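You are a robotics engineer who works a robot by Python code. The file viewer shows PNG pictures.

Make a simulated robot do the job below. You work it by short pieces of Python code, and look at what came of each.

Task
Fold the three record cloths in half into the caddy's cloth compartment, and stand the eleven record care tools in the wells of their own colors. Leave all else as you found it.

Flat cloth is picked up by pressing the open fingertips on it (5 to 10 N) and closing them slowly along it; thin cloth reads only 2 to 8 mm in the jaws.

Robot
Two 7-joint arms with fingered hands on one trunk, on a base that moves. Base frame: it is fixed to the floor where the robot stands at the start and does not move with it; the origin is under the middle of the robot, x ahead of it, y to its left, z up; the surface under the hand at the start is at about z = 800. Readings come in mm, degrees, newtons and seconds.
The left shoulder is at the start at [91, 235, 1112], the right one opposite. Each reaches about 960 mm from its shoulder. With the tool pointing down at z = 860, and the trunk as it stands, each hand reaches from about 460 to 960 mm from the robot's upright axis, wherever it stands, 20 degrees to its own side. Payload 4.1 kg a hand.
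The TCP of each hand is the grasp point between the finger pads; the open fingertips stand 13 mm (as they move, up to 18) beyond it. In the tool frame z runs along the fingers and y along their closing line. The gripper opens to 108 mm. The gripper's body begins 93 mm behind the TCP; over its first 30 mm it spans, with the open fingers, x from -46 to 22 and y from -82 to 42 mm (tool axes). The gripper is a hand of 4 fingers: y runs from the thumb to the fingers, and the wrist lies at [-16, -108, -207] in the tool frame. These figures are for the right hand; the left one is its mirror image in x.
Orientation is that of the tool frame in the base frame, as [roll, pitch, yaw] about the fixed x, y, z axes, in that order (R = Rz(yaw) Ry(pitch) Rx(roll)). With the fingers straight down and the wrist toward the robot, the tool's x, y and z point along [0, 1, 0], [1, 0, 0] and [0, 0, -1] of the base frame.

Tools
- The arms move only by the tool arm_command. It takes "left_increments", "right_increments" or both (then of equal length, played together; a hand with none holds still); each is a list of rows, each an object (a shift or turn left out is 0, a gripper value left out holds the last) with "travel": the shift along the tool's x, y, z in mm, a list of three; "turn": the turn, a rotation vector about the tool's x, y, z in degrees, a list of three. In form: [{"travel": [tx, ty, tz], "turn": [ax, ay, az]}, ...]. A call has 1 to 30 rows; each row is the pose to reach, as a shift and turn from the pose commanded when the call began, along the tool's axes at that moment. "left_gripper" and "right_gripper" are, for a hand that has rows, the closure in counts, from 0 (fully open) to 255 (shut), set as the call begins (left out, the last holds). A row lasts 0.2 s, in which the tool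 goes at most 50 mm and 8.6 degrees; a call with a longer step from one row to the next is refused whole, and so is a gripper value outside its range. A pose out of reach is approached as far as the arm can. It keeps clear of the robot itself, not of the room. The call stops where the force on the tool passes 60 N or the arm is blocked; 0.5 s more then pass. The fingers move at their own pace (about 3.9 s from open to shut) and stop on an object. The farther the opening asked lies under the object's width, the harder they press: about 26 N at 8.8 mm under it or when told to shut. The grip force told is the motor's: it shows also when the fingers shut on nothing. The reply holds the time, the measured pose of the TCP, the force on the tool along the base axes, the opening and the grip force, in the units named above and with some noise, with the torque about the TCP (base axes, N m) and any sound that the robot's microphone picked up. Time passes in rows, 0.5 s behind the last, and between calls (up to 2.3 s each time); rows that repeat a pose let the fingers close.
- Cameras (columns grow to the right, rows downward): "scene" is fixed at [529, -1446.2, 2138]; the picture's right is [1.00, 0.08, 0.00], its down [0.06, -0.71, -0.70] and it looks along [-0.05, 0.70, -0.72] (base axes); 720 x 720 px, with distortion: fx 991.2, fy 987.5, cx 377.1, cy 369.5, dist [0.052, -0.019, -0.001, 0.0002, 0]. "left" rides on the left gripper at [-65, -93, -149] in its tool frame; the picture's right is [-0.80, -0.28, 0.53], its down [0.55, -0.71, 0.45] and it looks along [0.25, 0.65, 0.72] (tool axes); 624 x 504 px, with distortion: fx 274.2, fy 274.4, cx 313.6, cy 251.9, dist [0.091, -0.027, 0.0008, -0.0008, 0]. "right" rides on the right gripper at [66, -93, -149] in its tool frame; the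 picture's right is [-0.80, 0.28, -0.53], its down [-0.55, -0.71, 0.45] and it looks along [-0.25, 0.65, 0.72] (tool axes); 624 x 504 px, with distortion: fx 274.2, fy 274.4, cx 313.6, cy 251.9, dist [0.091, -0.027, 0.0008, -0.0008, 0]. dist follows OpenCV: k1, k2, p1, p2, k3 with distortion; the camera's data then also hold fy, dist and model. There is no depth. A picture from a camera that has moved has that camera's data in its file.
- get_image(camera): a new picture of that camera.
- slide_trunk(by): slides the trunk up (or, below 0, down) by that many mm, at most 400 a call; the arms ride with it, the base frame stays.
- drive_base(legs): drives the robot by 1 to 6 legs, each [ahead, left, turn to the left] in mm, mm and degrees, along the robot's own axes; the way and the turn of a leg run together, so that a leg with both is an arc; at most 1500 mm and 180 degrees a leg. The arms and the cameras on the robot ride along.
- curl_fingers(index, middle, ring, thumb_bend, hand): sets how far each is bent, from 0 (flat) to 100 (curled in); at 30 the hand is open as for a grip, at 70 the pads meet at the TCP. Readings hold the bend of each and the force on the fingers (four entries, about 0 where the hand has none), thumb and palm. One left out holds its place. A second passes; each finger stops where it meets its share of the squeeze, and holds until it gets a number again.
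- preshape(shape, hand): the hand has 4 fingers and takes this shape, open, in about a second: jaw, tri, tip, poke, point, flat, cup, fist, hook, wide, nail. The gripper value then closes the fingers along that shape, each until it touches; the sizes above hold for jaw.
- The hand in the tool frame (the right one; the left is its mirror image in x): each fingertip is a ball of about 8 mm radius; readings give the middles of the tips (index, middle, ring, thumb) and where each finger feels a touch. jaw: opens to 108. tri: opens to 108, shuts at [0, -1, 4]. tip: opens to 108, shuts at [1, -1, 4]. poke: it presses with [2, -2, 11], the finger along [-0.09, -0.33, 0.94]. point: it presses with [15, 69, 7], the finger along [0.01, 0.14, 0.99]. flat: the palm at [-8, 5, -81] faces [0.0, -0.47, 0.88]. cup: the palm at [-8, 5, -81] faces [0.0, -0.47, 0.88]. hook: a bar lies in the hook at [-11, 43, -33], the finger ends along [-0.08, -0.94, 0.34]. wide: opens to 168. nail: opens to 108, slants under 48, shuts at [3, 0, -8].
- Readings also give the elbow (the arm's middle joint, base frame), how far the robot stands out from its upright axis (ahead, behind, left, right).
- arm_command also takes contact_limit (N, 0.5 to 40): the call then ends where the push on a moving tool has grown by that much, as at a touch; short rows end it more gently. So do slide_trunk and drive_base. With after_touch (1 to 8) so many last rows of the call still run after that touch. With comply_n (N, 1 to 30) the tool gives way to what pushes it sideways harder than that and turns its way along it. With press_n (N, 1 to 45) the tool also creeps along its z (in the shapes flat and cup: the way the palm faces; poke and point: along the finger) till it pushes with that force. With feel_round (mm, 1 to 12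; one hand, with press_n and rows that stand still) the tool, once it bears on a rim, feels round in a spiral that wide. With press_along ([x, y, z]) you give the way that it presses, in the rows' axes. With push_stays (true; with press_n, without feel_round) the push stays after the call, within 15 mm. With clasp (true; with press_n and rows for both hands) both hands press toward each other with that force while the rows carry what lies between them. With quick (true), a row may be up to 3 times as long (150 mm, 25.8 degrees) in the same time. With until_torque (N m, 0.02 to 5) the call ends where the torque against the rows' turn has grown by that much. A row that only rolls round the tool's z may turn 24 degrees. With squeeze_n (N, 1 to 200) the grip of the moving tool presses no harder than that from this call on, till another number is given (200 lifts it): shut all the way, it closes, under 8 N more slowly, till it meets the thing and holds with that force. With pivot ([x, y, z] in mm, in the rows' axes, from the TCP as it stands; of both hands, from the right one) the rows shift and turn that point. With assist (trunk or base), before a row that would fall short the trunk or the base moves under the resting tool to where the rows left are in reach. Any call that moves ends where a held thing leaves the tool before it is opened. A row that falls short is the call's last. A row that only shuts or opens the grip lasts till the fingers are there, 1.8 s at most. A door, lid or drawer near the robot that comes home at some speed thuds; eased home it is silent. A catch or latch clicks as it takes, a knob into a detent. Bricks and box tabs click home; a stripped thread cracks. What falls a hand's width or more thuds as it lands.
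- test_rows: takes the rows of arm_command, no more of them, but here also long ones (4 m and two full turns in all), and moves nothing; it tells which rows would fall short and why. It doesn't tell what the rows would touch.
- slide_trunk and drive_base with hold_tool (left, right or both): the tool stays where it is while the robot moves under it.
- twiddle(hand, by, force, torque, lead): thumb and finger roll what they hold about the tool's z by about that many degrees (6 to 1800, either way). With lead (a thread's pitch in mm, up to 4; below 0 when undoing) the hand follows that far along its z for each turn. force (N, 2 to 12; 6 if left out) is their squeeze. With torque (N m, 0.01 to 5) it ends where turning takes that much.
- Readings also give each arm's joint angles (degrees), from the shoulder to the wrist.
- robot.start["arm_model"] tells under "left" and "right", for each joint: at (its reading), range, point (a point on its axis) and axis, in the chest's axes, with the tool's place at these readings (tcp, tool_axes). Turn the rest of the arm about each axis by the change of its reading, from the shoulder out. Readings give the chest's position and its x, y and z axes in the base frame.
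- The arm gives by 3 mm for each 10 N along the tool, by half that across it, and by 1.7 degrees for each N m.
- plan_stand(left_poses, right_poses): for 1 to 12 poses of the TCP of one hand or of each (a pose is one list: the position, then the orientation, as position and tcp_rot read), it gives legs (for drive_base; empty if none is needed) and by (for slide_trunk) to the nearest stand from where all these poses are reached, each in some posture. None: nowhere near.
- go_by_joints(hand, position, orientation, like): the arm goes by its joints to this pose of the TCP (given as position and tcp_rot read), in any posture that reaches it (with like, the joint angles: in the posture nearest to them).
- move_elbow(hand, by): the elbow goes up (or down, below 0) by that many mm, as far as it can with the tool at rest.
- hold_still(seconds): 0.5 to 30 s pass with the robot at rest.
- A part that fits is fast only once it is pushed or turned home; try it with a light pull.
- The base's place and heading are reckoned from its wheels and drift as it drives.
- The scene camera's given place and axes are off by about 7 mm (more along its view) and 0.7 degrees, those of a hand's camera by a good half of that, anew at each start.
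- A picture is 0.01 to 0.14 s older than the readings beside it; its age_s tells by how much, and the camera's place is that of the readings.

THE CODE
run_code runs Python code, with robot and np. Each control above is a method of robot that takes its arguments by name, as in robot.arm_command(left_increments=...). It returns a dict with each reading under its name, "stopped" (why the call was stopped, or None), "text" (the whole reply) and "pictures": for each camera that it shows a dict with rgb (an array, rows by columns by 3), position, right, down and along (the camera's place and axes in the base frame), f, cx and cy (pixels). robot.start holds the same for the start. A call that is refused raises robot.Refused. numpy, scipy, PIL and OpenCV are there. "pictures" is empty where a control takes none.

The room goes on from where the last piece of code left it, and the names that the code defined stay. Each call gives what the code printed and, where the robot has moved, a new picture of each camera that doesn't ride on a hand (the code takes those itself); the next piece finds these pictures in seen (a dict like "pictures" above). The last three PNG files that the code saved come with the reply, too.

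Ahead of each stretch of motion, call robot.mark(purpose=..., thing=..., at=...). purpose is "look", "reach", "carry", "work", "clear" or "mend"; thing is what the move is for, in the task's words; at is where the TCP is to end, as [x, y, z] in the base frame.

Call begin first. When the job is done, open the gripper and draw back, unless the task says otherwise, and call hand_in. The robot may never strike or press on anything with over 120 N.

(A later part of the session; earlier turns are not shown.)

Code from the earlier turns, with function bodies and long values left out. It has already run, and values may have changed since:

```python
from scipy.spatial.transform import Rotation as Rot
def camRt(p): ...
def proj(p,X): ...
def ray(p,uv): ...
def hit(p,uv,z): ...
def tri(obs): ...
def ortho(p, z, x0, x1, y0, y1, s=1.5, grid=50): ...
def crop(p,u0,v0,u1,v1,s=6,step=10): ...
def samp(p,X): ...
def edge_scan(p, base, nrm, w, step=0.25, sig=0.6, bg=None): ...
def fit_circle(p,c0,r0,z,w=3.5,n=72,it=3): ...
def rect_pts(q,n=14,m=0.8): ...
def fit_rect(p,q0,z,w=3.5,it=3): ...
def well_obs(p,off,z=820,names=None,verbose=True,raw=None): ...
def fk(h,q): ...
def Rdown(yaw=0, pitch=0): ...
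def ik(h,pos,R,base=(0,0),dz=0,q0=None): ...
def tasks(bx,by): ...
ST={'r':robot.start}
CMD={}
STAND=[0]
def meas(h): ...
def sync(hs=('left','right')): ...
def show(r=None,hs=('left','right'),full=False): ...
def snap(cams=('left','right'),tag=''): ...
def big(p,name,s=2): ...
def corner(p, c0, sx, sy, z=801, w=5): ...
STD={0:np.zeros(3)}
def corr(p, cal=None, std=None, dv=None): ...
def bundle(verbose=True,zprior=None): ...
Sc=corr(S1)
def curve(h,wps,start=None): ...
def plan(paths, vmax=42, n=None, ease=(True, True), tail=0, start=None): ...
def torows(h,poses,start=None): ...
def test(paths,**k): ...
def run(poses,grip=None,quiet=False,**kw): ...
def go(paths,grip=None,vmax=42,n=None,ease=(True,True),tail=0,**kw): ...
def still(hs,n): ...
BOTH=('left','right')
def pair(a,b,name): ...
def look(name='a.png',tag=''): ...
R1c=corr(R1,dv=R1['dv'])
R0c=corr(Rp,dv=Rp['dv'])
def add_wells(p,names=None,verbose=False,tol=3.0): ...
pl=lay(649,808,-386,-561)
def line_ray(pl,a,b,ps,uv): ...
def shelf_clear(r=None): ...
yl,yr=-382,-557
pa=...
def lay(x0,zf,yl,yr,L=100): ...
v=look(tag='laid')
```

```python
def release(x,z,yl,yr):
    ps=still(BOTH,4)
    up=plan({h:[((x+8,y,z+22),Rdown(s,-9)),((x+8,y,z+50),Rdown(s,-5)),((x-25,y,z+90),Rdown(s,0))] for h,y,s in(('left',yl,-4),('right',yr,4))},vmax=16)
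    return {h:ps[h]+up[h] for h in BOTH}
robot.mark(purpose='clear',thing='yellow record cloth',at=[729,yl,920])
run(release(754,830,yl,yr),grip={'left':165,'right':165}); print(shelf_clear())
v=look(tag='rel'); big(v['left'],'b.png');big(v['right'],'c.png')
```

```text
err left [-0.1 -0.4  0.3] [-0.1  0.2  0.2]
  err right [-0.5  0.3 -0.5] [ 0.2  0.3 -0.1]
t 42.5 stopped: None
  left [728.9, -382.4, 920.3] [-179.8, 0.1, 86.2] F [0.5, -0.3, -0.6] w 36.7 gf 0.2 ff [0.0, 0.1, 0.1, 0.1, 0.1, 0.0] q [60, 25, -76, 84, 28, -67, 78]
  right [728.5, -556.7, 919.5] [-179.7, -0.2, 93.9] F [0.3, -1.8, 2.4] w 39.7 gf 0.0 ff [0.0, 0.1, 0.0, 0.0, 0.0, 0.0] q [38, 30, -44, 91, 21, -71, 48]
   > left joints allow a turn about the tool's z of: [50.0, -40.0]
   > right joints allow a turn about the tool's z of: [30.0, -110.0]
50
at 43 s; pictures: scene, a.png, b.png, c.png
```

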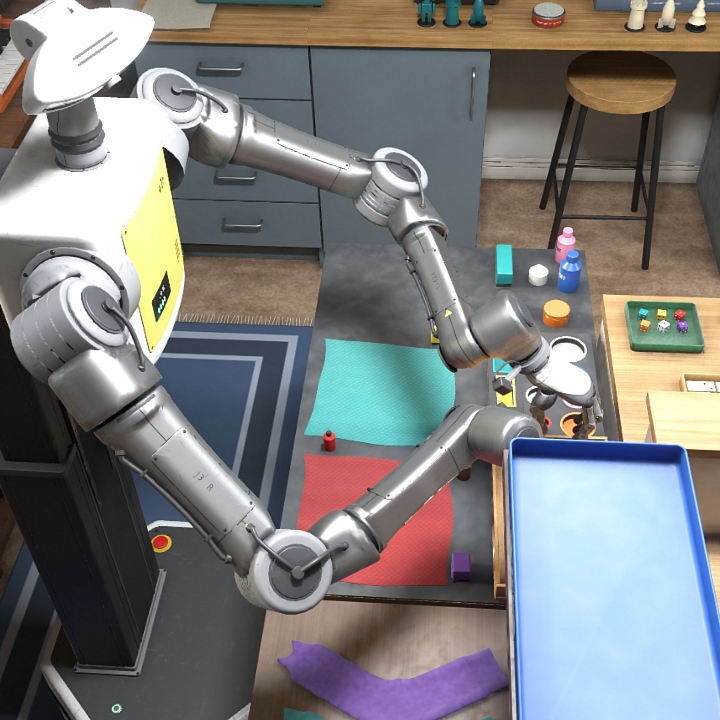

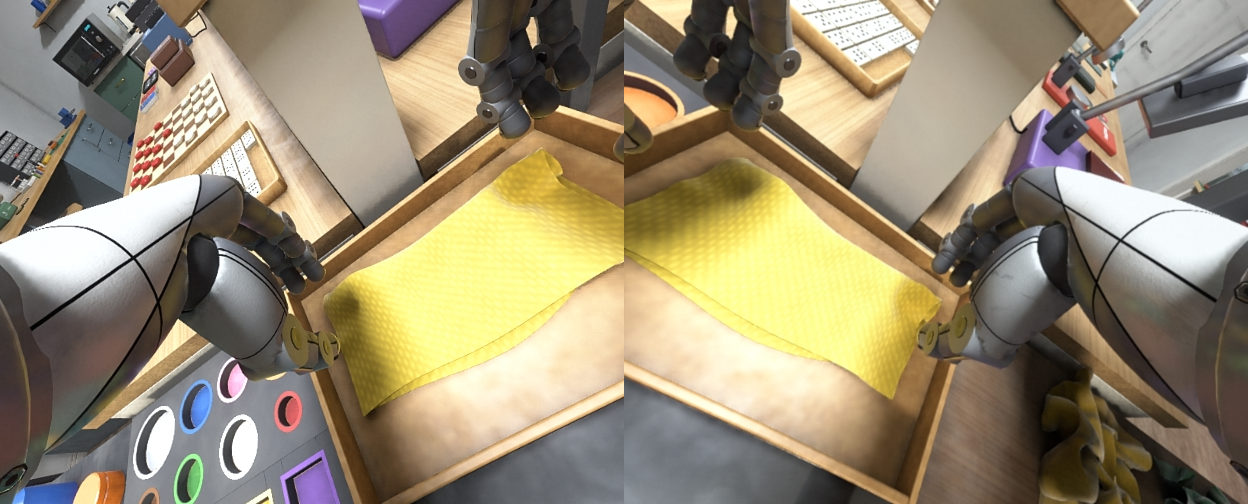

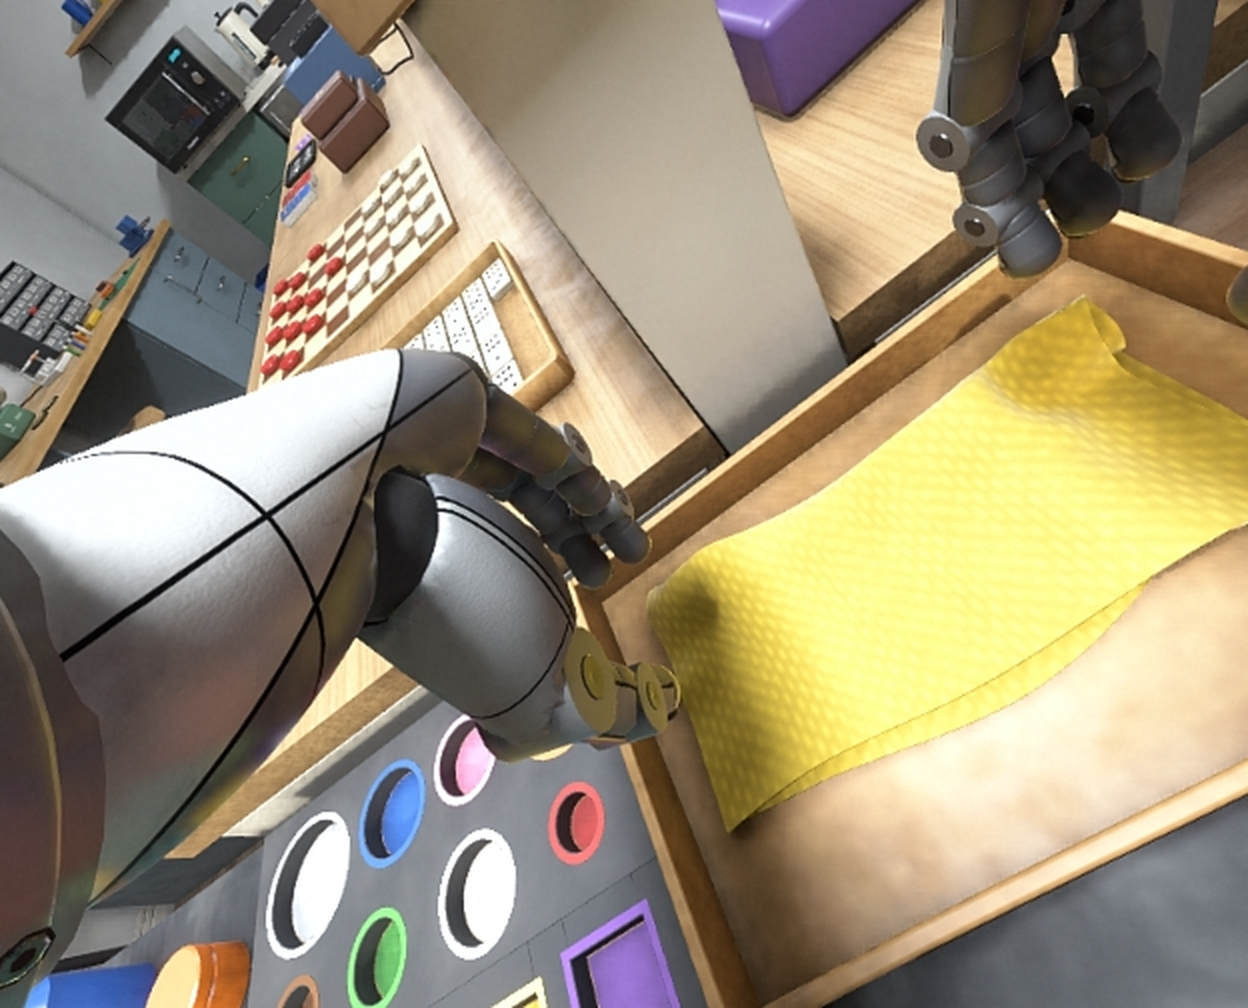

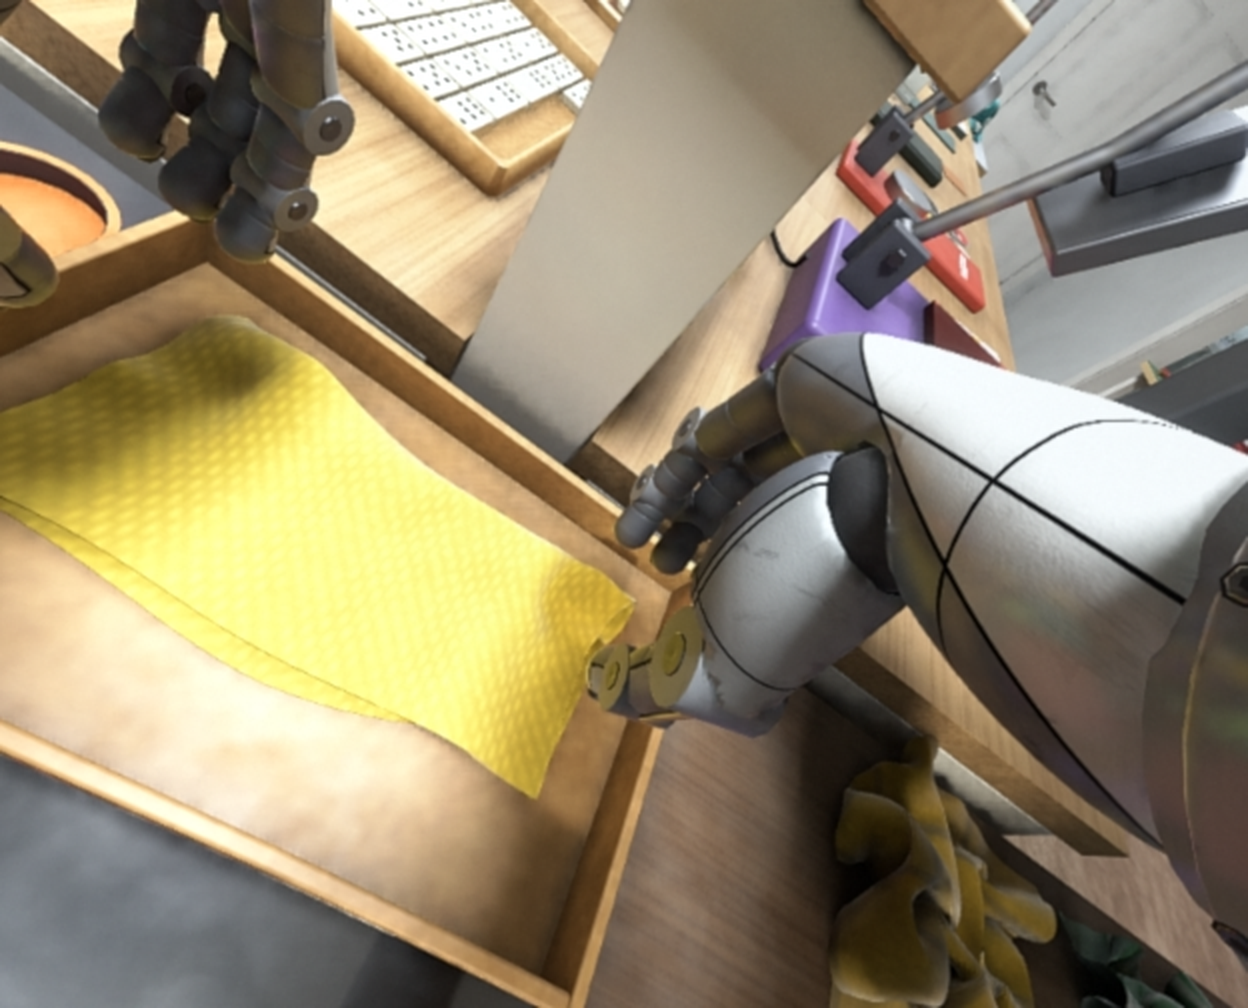

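```python
add_wells(v['left'])
pair(ortho(corr(v['left']),812,610,830,-630,-310,2.5,20),ortho(corr(v['right']),812,610,830,-630,-310,2.5,20),'b.png')
def w2b(p):
    s=STD[STAND[0]]; c=np.array([700,-200,0.]); p=np.array(p,float)
    return Rot.from_euler('z',-s[2],degrees=True).apply(p-[s[0],s[1],0]-c)+c
def b2w(p):
    s=STD[STAND[0]]; c=np.array([700,-200,0.]); p=np.array(p,float)
    return Rot.from_euler('z',s[2],degrees=True).apply(p-c)+c+[s[0],s[1],0]
tl,tr=w2b((443,-116.5,817)),w2b((433.5,-288.5,817)); RL,RR=Rdown(-7,0.3),Rdown(1,0.3)
pa={'left':[((610,-290,915),Rdown(-5)),(tl+[12,-8,50],RL),(tl,RL)],'right':[((605,-465,915),Rdown(3)),(tr+[12,-8,50],RR),(tr,RR)]}
t=test(pa)
if 'every row' in t['text']:
    robot.mark(purpose='reach',thing='teal record cloth',at=list(tl))
    go(pa,grip={'left':55,'right':55},vmax=38); show(full=True)
    v=look(tag='preT')
```

```text
left rel []
13 rows: every row is in reach
left fingertips at the last pose, as now bent (base frame): [[468.0, -126.0, 812.0], [471.0, -107.0, 812.0], [474.0, -90.0, 817.0], [417.0, -109.0, 814.0]]
right fingertips at the last pose, as now bent (base frame): [[460.0, -278.0, 813.0], [460.0, -296.0, 813.0], [461.0, -313.0, 816.0], [406.0, -289.0, 813.0]]
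  err left [-0.1  0.5  0.2] [ 0.1 -0.2 -0.1]
  err right [0.2 0.3 0. ] [ 0.2  0.  -0. ]
t 46.5 stopped: None
  left [443.0, -113.6, 817.2] [179.5, -0.1, 82.9] F [-0.4, 0.3, 0.8] w 84.5 gf 0.0 ff [0.0, 0.0, 0.1, 0.0, 0.1, 0.0] q [20, 66, -78, 121, -10, -53, 90]
  right [433.4, -285.8, 817.0] [179.7, -0.2, 91.0] F [0.9, -0.8, 2.2] w 87.5 gf 0.0 ff [0.0, 0.0, 0.1, 0.0, 0.0, 0.0] q [20, 5, -75, 98, -17, -91, 79]
   > left joints allow a turn about the tool's z of: [330.0, -40.0]
   > right joints allow a turn about the tool's z of: [20.0, -110.0]
t 46.5 stopped: None
  left [443.0, -113.6, 817.2] [179.5, -0.1, 82.9] F [-0.4, 0.3, 0.8] w 84.5 gf 0.0 ff [0.0, 0.0, 0.1, 0.0, 0.1, 0.0] q [20, 66, -78, 121, -10, -53, 90]
    tips [[-8.7, 50.1, 5.6], [9.1, 50.4, 4.7], [28.9, 50.7, -0.2], [5.9, -50.6, 2.1]] M [0.0, 0.1, 0.03]
  right [433.4, -285.8, 817.0] [179.7, -0.2, 91.0] F [0.9, -0.8, 2.2] w 87.5 gf 0.0 ff [0.0, 0.0, 0.1, 0.0, 0.0, 0.0] q [20, 5, -75, 98, -17, -91, 79]
    tips [[8.5, 50.2, 4.3], [-9.3, 50.3, 4.1], [-26.1, 51.5, -0.2], [-5.4, -51.6, 3.2]] M [-0.04, 0.37, 0.25]
   > left joints allow a turn about the tool's z of: [330.0, -40.0]
   > right joints allow a turn about the tool's z of: [20.0, -110.0]
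at 47 s; pictures: scene, b.png, a.png
```

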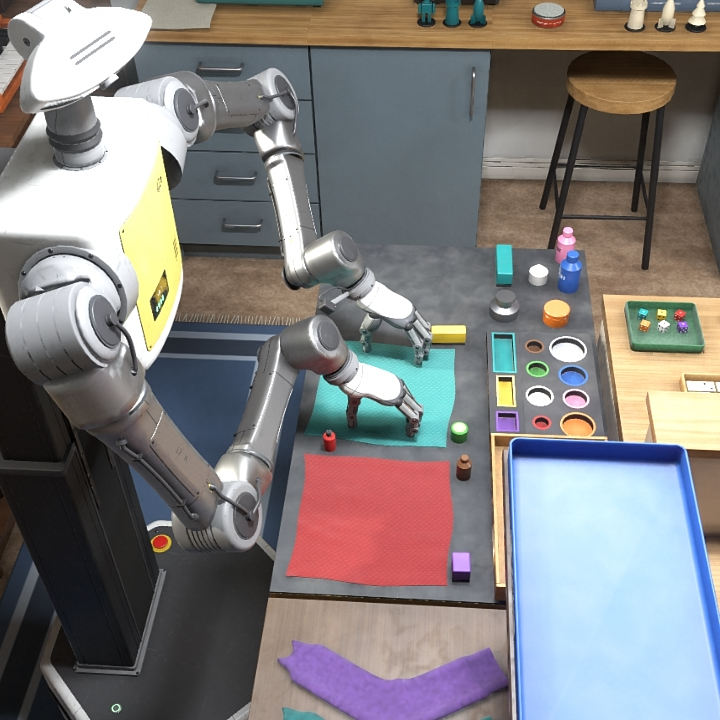

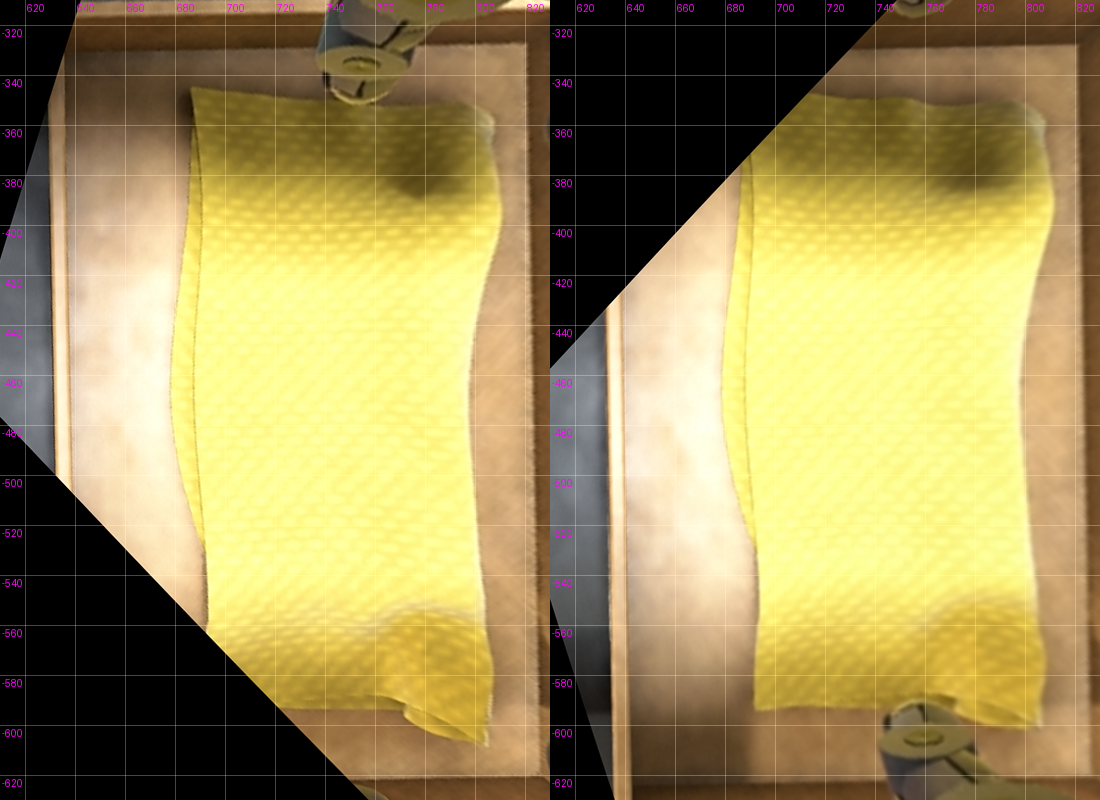

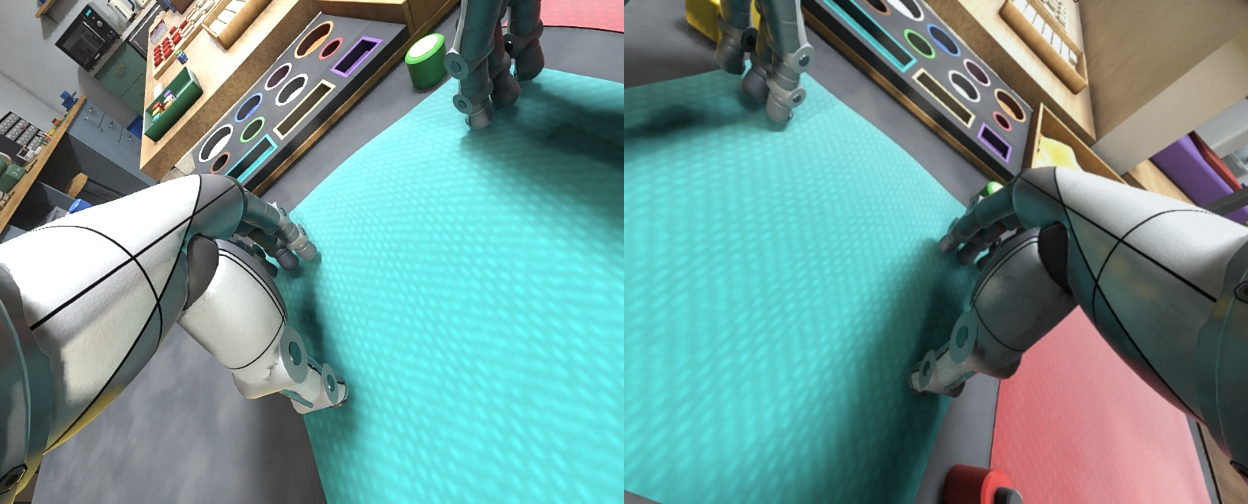

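```python
def press_gather(thing):
    robot.mark(purpose='work',thing=thing,at=list(CMD['left'][0]*[1,1,0]+[0,0,812]))
    ps=plan({h:[(CMD[h][0]*[1,1,0]+[0,0,811.3],CMD[h][1])] for h in BOTH},n=2,ease=(False,False),tail=3)
    r=run(ps,press_n=10,quiet=True); show(full=True)
    if min(r['left_ft_force'][2],r['right_ft_force'][2])>6.5:
        r=run(still(BOTH,3),grip={'left':140,'right':140},press_n=10,quiet=True); show(full=True)
press_gather('teal record cloth')
v=look(tag='gT'); ortho(corr(v['scene']),801,280,620,-370,-40,2.5).save('c.png')
```

```text
t 48.0 stopped: None
  left [443.8, -114.2, 812.2] [179.3, -0.3, 82.9] F [-0.3, 0.6, 10.7] w 85.1 gf 6.1 ff [0.0, 0.0, 0.0, 0.1, 2.1, 0.0] q [20, 65, -78, 120, -10, -53, 90]
    tips [[-8.9, 48.7, 5.3], [10.2, 48.9, 3.8], [27.9, 46.7, 0.1], [6.1, -50.6, 3.4]] M [-0.07, -0.08, -0.01]
  right [433.5, -286.1, 813.0] [179.5, -0.1, 91.0] F [0.4, -2.1, 11.3] w 82.6 gf 1.4 ff [0.0, 0.0, 0.1, 0.0, 0.0, 0.1] q [20, 5, -75, 97, -17, -90, 80]
    tips [[8.9, 45.7, 5.4], [-9.7, 49.1, 4.2], [-26.9, 43.7, -0.5], [-4.7, -46.3, 2.9]] M [0.07, 0.16, 0.33]
   > left_mean force: [-0.41, 1.0, 12.07]
   > left_touch: [-, -, -, [1.9, -57.3, 11.0]]
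   > right_mean force: [0.41, -1.86, 10.93]
   > left joints allow a turn about the tool's z of: [330.0, -40.0]
   > right joints allow a turn about the tool's z of: [20.0, -110.0]
t 49.3 stopped: None
  left [445.3, -114.7, 812.3] [178.9, -0.1, 82.9] F [3.6, 0.0, 8.2] w 26.5 gf 2.4 ff [0.1, 0.1, 0.0, 0.0, 0.1, 0.0] q [19, 65, -78, 120, -11, -53, 91]
    tips [[-7.8, 19.3, 3.2], [9.9, 20.0, 4.4], [28.6, 18.4, 0.7], [0.0, -14.9, 0.9]] M [-0.09, -0.17, 0.02]
  right [433.8, -285.8, 812.6] [179.4, -0.2, 91.0] F [2.9, -0.2, 8.1] w 25.4 gf 3.1 ff [0.0, 0.1, 0.0, 0.0, 0.0, 0.0] q [20, 5, -75, 97, -17, -90, 80]
    tips [[7.8, 17.2, 2.7], [-10.4, 18.7, 3.5], [-27.9, 17.5, 0.3], [-0.6, -14.3, 0.6]] M [0.05, 0.25, 0.2]
   > left_mean force: [3.01, -0.8, 7.65]
   > right_mean force: [2.88, -0.1, 8.28]
   > left joints allow a turn about the tool's z of: [330.0, -40.0]
   > right joints allow a turn about the tool's z of: [20.0, -110.0]
at 49 s; pictures: scene, a.png, c.png
```

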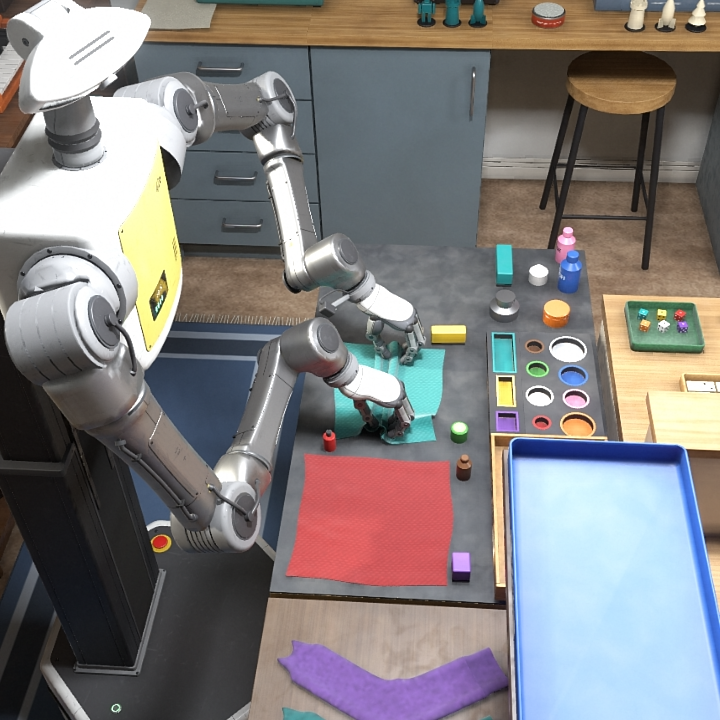

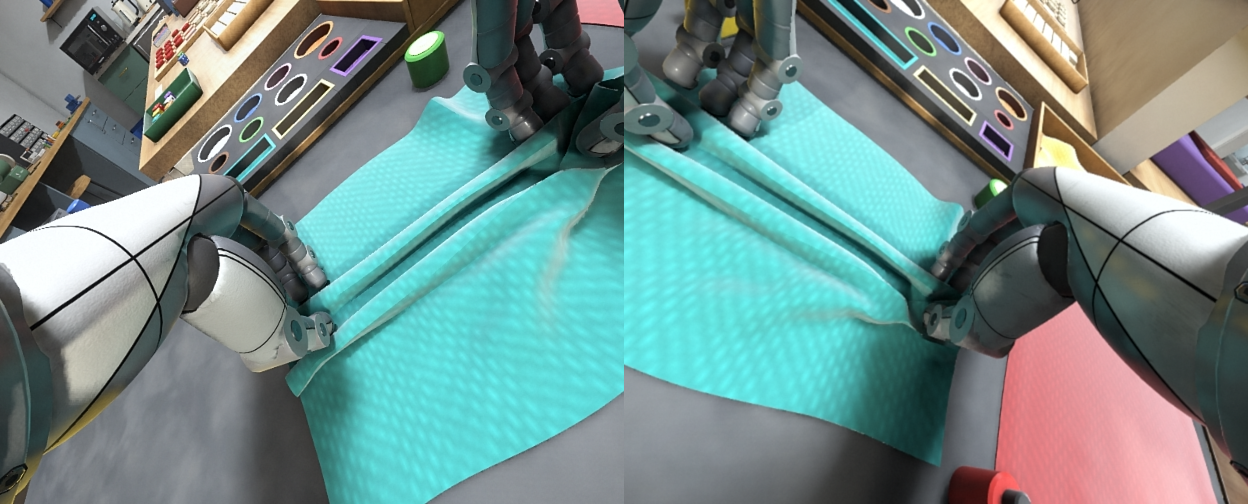

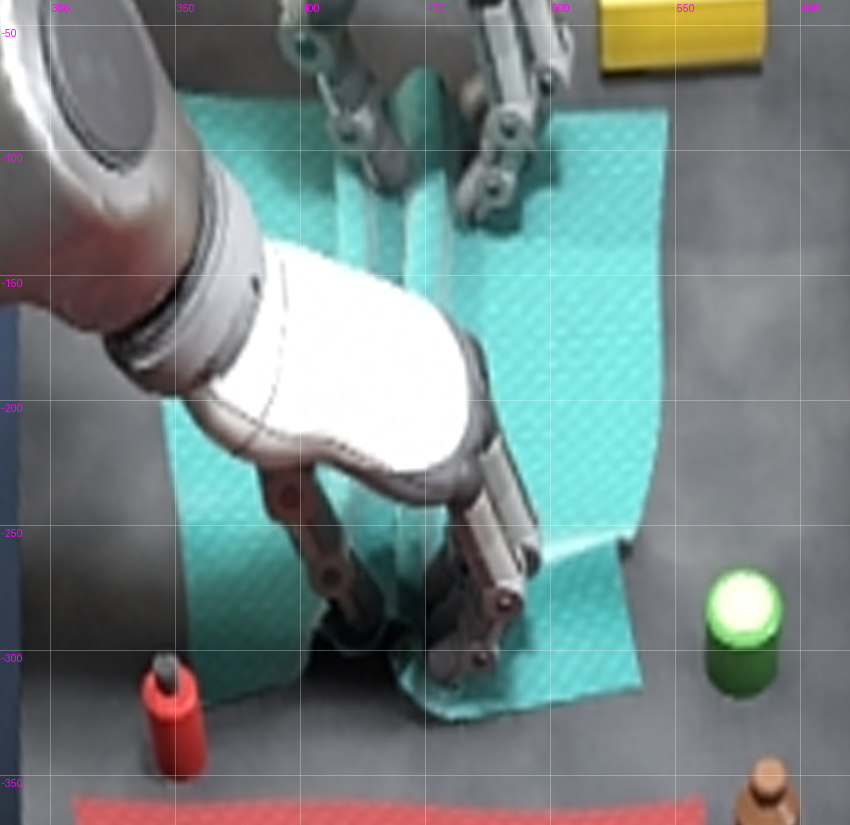

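```python
pair(crop(v['left'],250,230,400,430,5,20),crop(v['right'],0,40,170,240,5,20),'a.png')
pair(crop(v['right'],230,230,380,400,5,20),crop(v['left'],460,40,624,240,5,20),'b.png')
pair(ortho(corr(v['left']),803,320,580,-350,-50,2.6,20),ortho(corr(v['right']),803,320,580,-350,-50,2.6,20),'c.png')
```

```text
at 49 s; pictures: a.png, b.png, c.png
```

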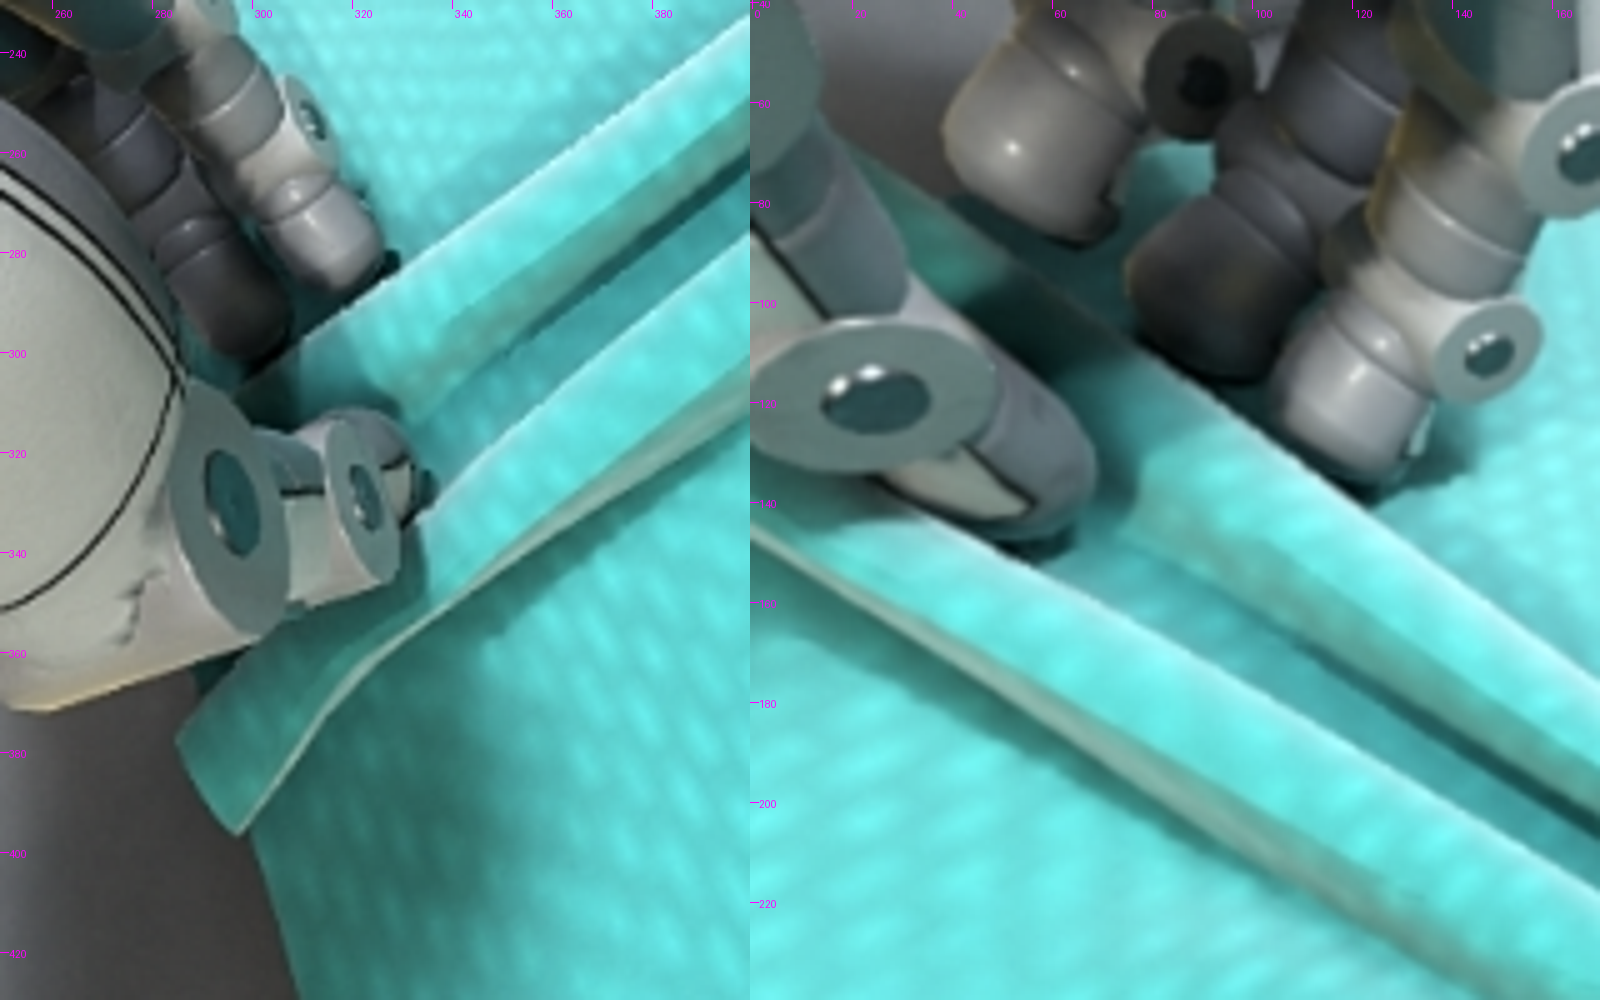

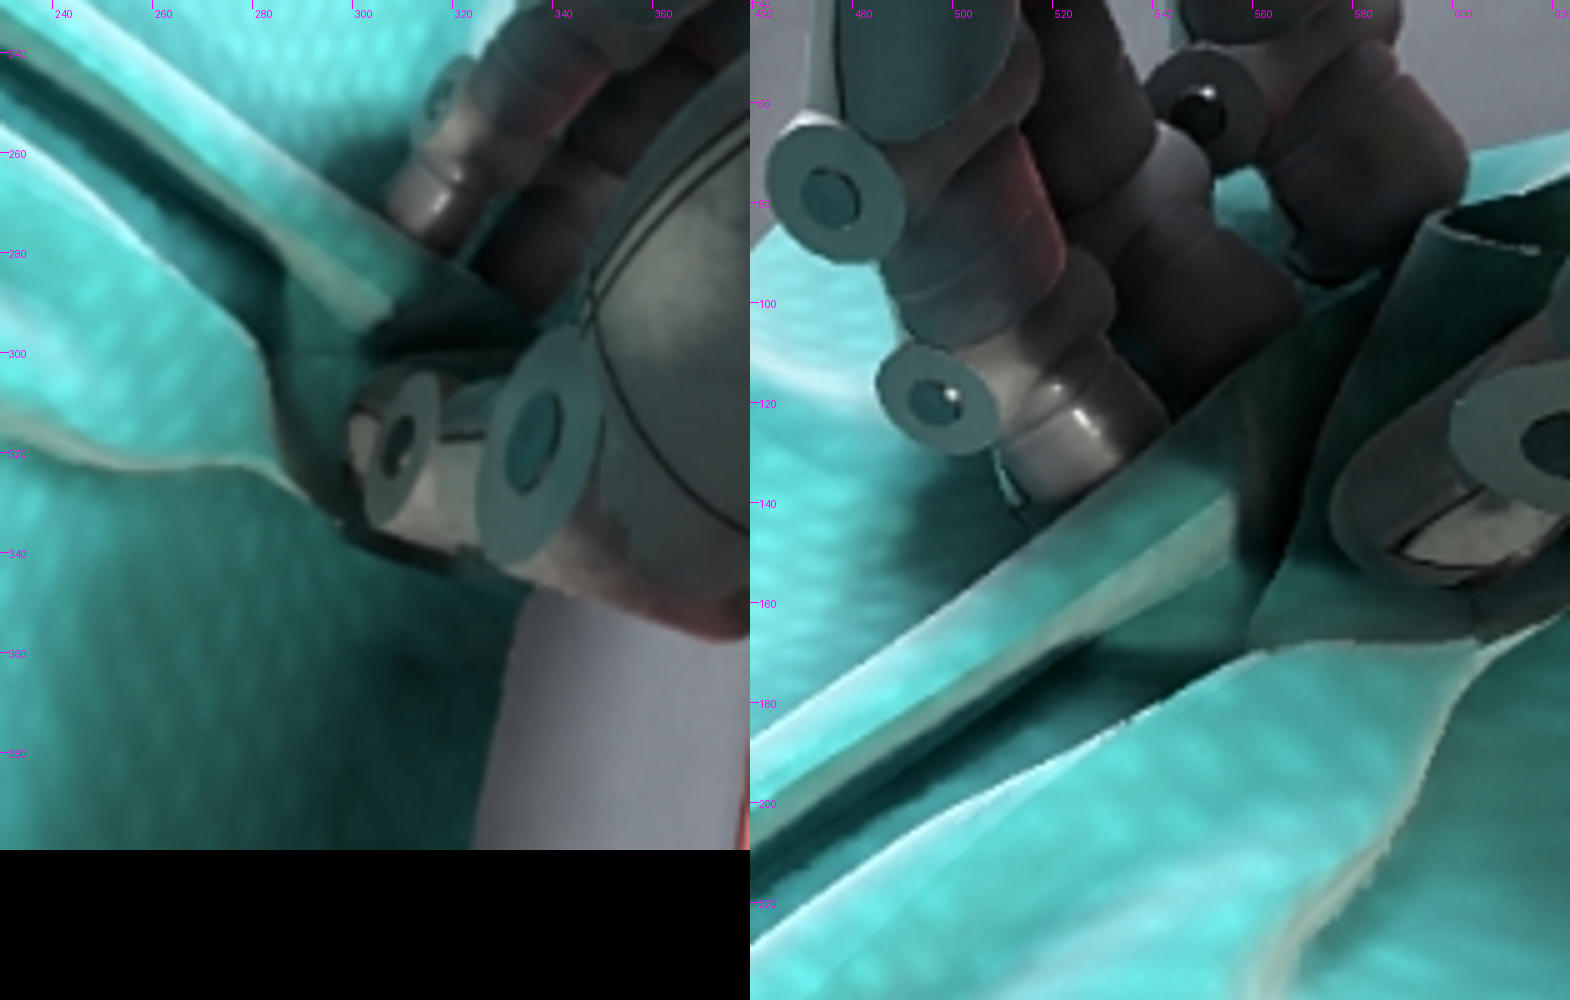

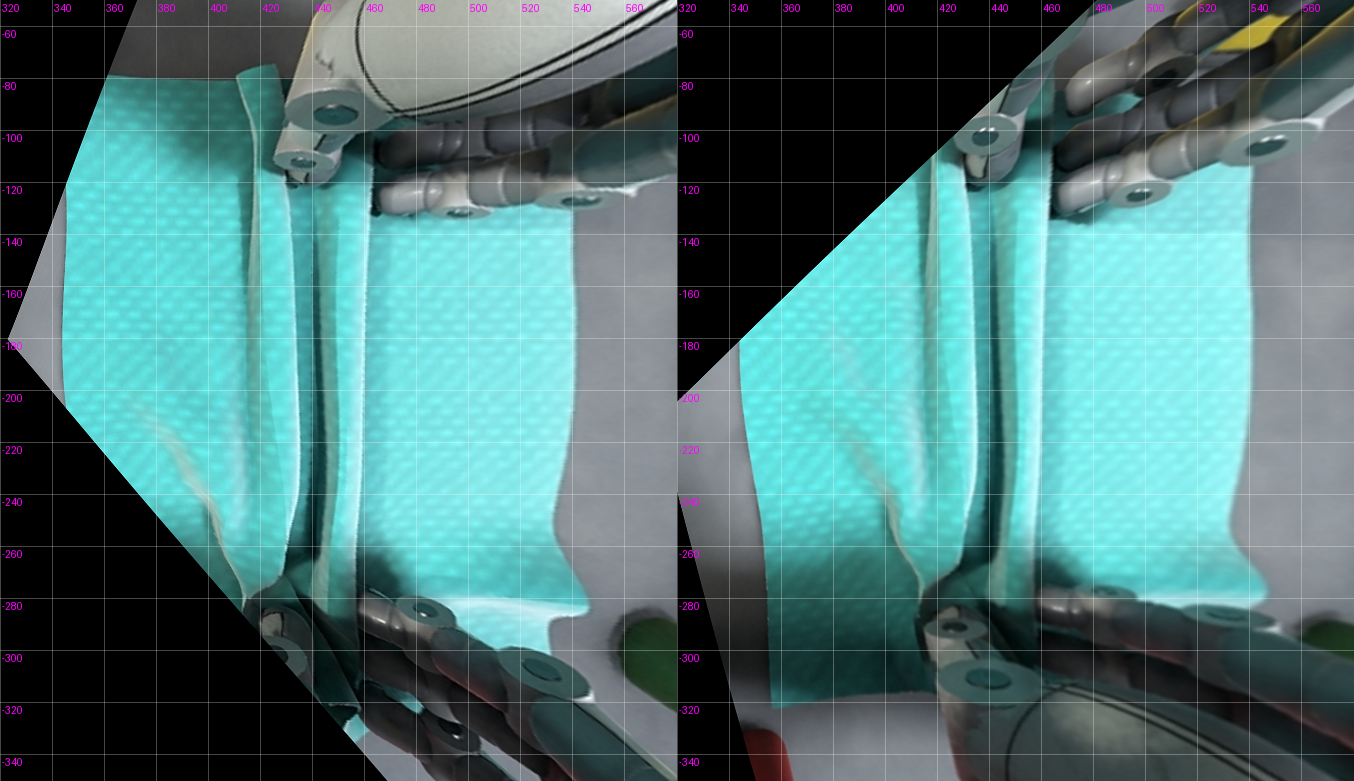

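```python
r=run(still(BOTH,2),grip={'left':255,'right':255},press_n=8,quiet=True); show(full=True)
if not r['stopped']:
    robot.mark(purpose='mend',thing='teal record cloth',at=[445,-114,840])
    pl=CMD['left'][0].copy(); pr=CMD['right'][0].copy()
    go({'left':[(np.r_[pl[0]+2,pl[1],840],RL)],'right':[(np.r_[pr[:2],817],RR)]},n=4)
v=look(tag='gT2')
pair(ortho(corr(v['left']),803,320,580,-350,-50,2.6,20),ortho(corr(v['right']),803,320,580,-350,-50,2.6,20),'b.png')
ortho(corr(v['scene']),801,280,620,-370,-20,2.5).save('c.png')
```

```text
t 51.0 stopped: None
  left [445.4, -115.2, 812.2] [179.0, 0.0, 82.9] F [2.3, -1.1, 8.1] w 10.5 gf 25.2 ff [0.0, 0.0, 0.0, 0.1, 0.0, 0.0] q [20, 65, -78, 120, -11, -52, 91]
    tips [[-8.5, 12.6, 3.0], [9.1, 10.0, 3.1], [28.2, 9.2, 0.2], [-2.5, -0.9, -1.8]] M [-0.1, -0.19, 0.09]
  right [434.3, -285.8, 812.5] [179.4, -0.2, 91.0] F [3.7, -1.9, 9.1] w 13.5 gf 25.9 ff [0.0, 0.0, 0.0, 0.0, 0.1, 0.0] q [20, 5, -75, 97, -17, -90, 80]
    tips [[7.8, 10.6, 3.2], [-10.4, 12.3, 2.3], [-26.4, 10.4, -0.2], [1.7, -4.5, -1.1]] M [0.1, 0.19, 0.28]
   > left_mean force: [2.77, -1.13, 6.86]
   > right_mean force: [2.62, -0.28, 7.03]
   > left joints allow a turn about the tool's z of: [330.0, -40.0]
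   > right joints allow a turn about the tool's z of: [20.0, -110.0]
  err left [-1.9  0.2 -4.4] [0.2 0.5 0. ]
  err right [-0.6  0.8 -1.8] [0.1 0.3 0. ]
t 52.3 stopped: None
  left [445.5, -115.0, 835.6] [-179.8, -0.1, 83.0] F [2.2, -8.6, -2.2] w 4.9 gf 26.2 ff [0.0, 0.1, 0.0, 0.1, 0.0, 0.0] q [21, 67, -78, 124, -6, -55, 89]
  right [433.7, -285.0, 815.2] [180.0, -0.1, 91.0] F [0.6, 2.3, 3.3] w 4.6 gf 26.2 ff [0.0, 0.1, 0.0, 0.0, 0.0, 0.0] q [20, 4, -75, 98, -17, -91, 79]
   > left joints allow a turn about the tool's z of: [330.0, -40.0]
   > right joints allow a turn about the tool's z of: [20.0, -110.0]
at 52 s; pictures: scene, a.png, b.png, c.png
```

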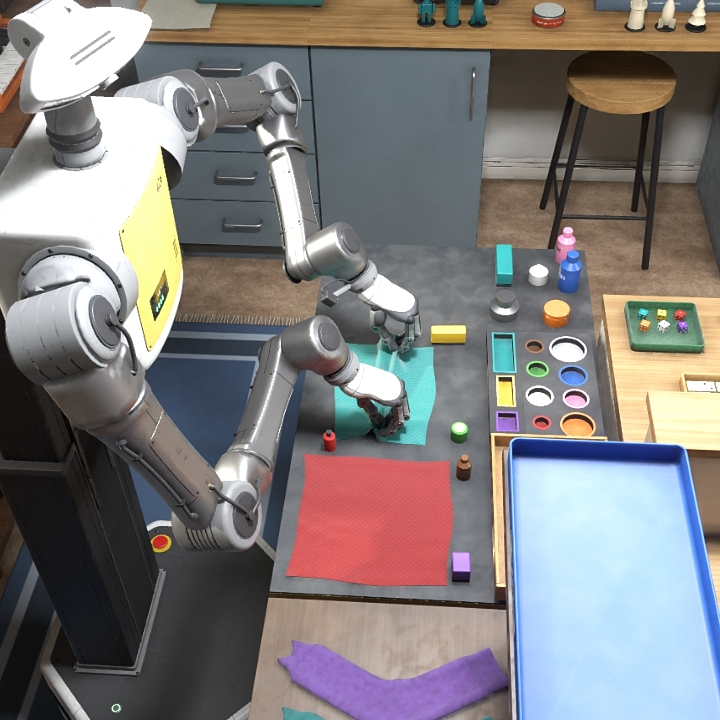

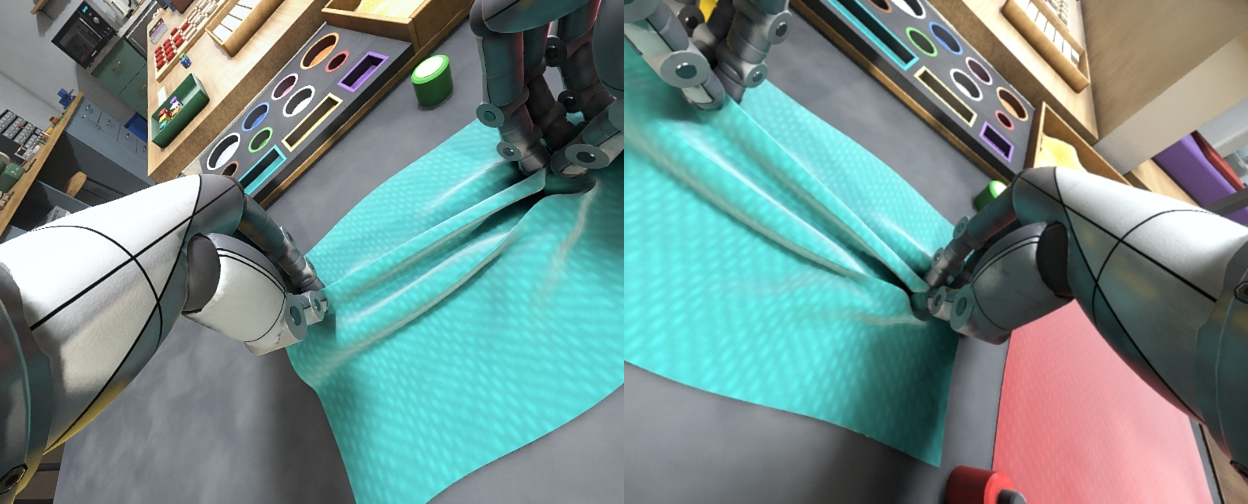

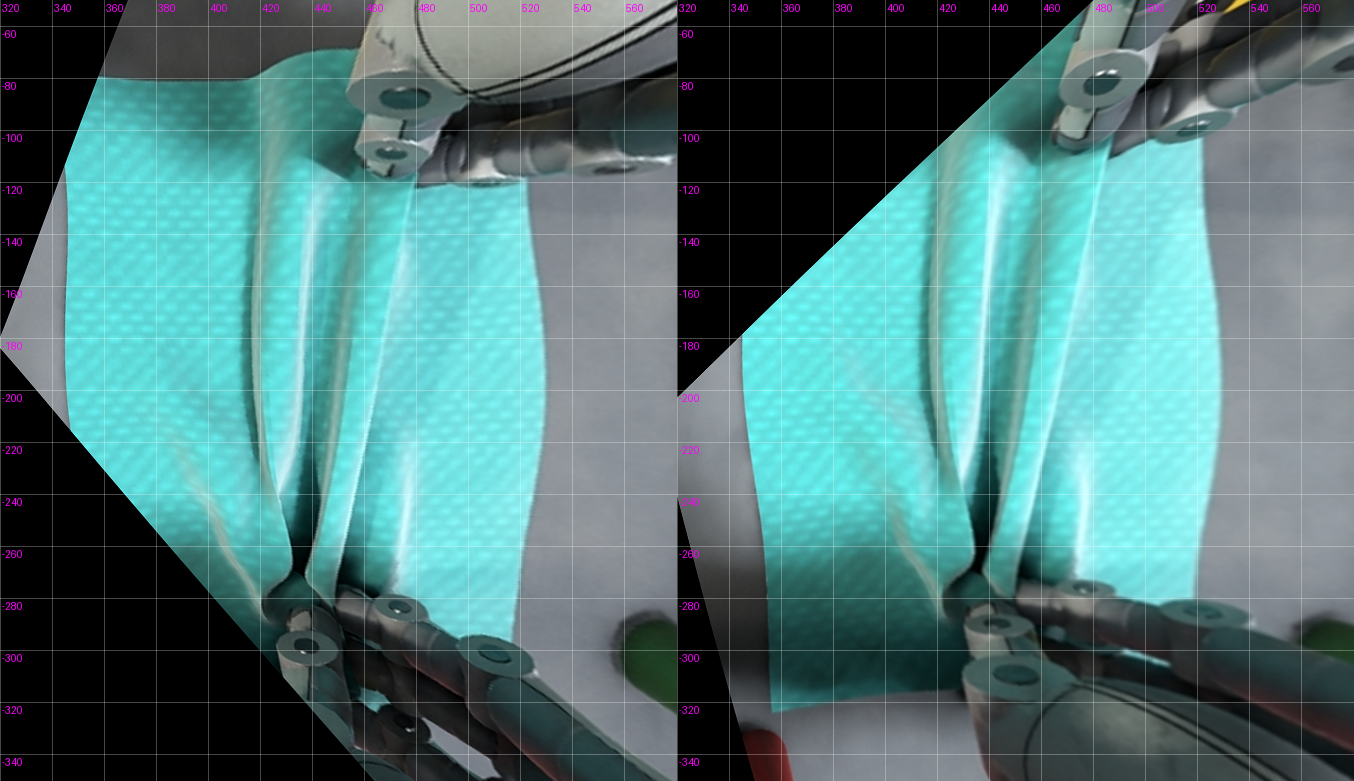

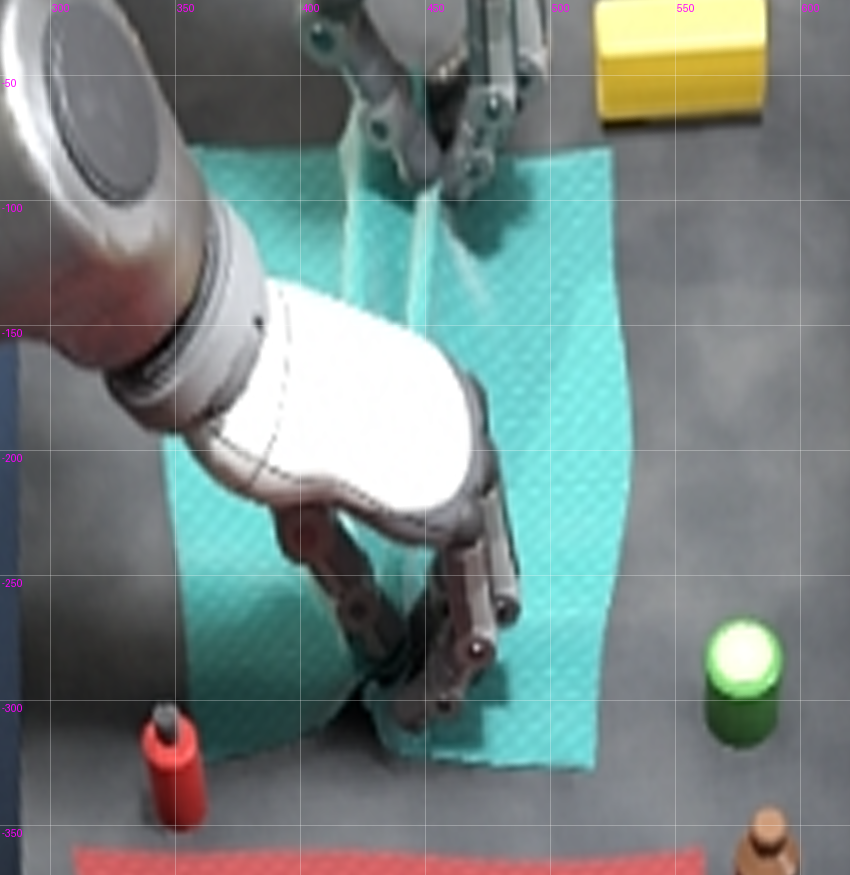

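```python
robot.mark(purpose='mend',thing='teal record cloth',at=[438,-117,812])
ps={'left':[(np.array(p,float),RL) for p in [(445,-118,835.5),(444,-118,835),(442,-118,834),(440,-118,830),(438.5,-118,824),(438,-118,818),(438,-118,815)]]}
run(ps,grip={'left':180})
v=look(tag='gT3')
pair(ortho(corr(v['left']),803,320,580,-350,-50,2.6,20),ortho(corr(v['right']),803,320,580,-350,-50,2.6,20),'b.png')
ortho(corr(v['scene']),801,280,620,-370,-20,2.5).save('c.png');print(ST['r']['left_fingertips'])
```

```text
err left [0.2 1.1 0. ] [ 0.2  0.1 -0.1]
t 54.3 stopped: None
  left [438.2, -116.9, 815.0] [179.8, -0.2, 82.9] F [0.1, -0.8, 1.9] w 32.4 gf 0.1 ff [0.0, 0.0, 0.0, 0.1, 0.0, 0.1] q [19, 65, -78, 122, -10, -54, 90]
   > left joints allow a turn about the tool's z of: [330.0, -40.0]
[[-9.0, 23.6, 3.7], [9.4, 24.7, 4.6], [27.8, 24.2, -0.5], [2.4, -24.4, 3.2]]
at 54 s; pictures: scene, a.png, b.png, c.png
```

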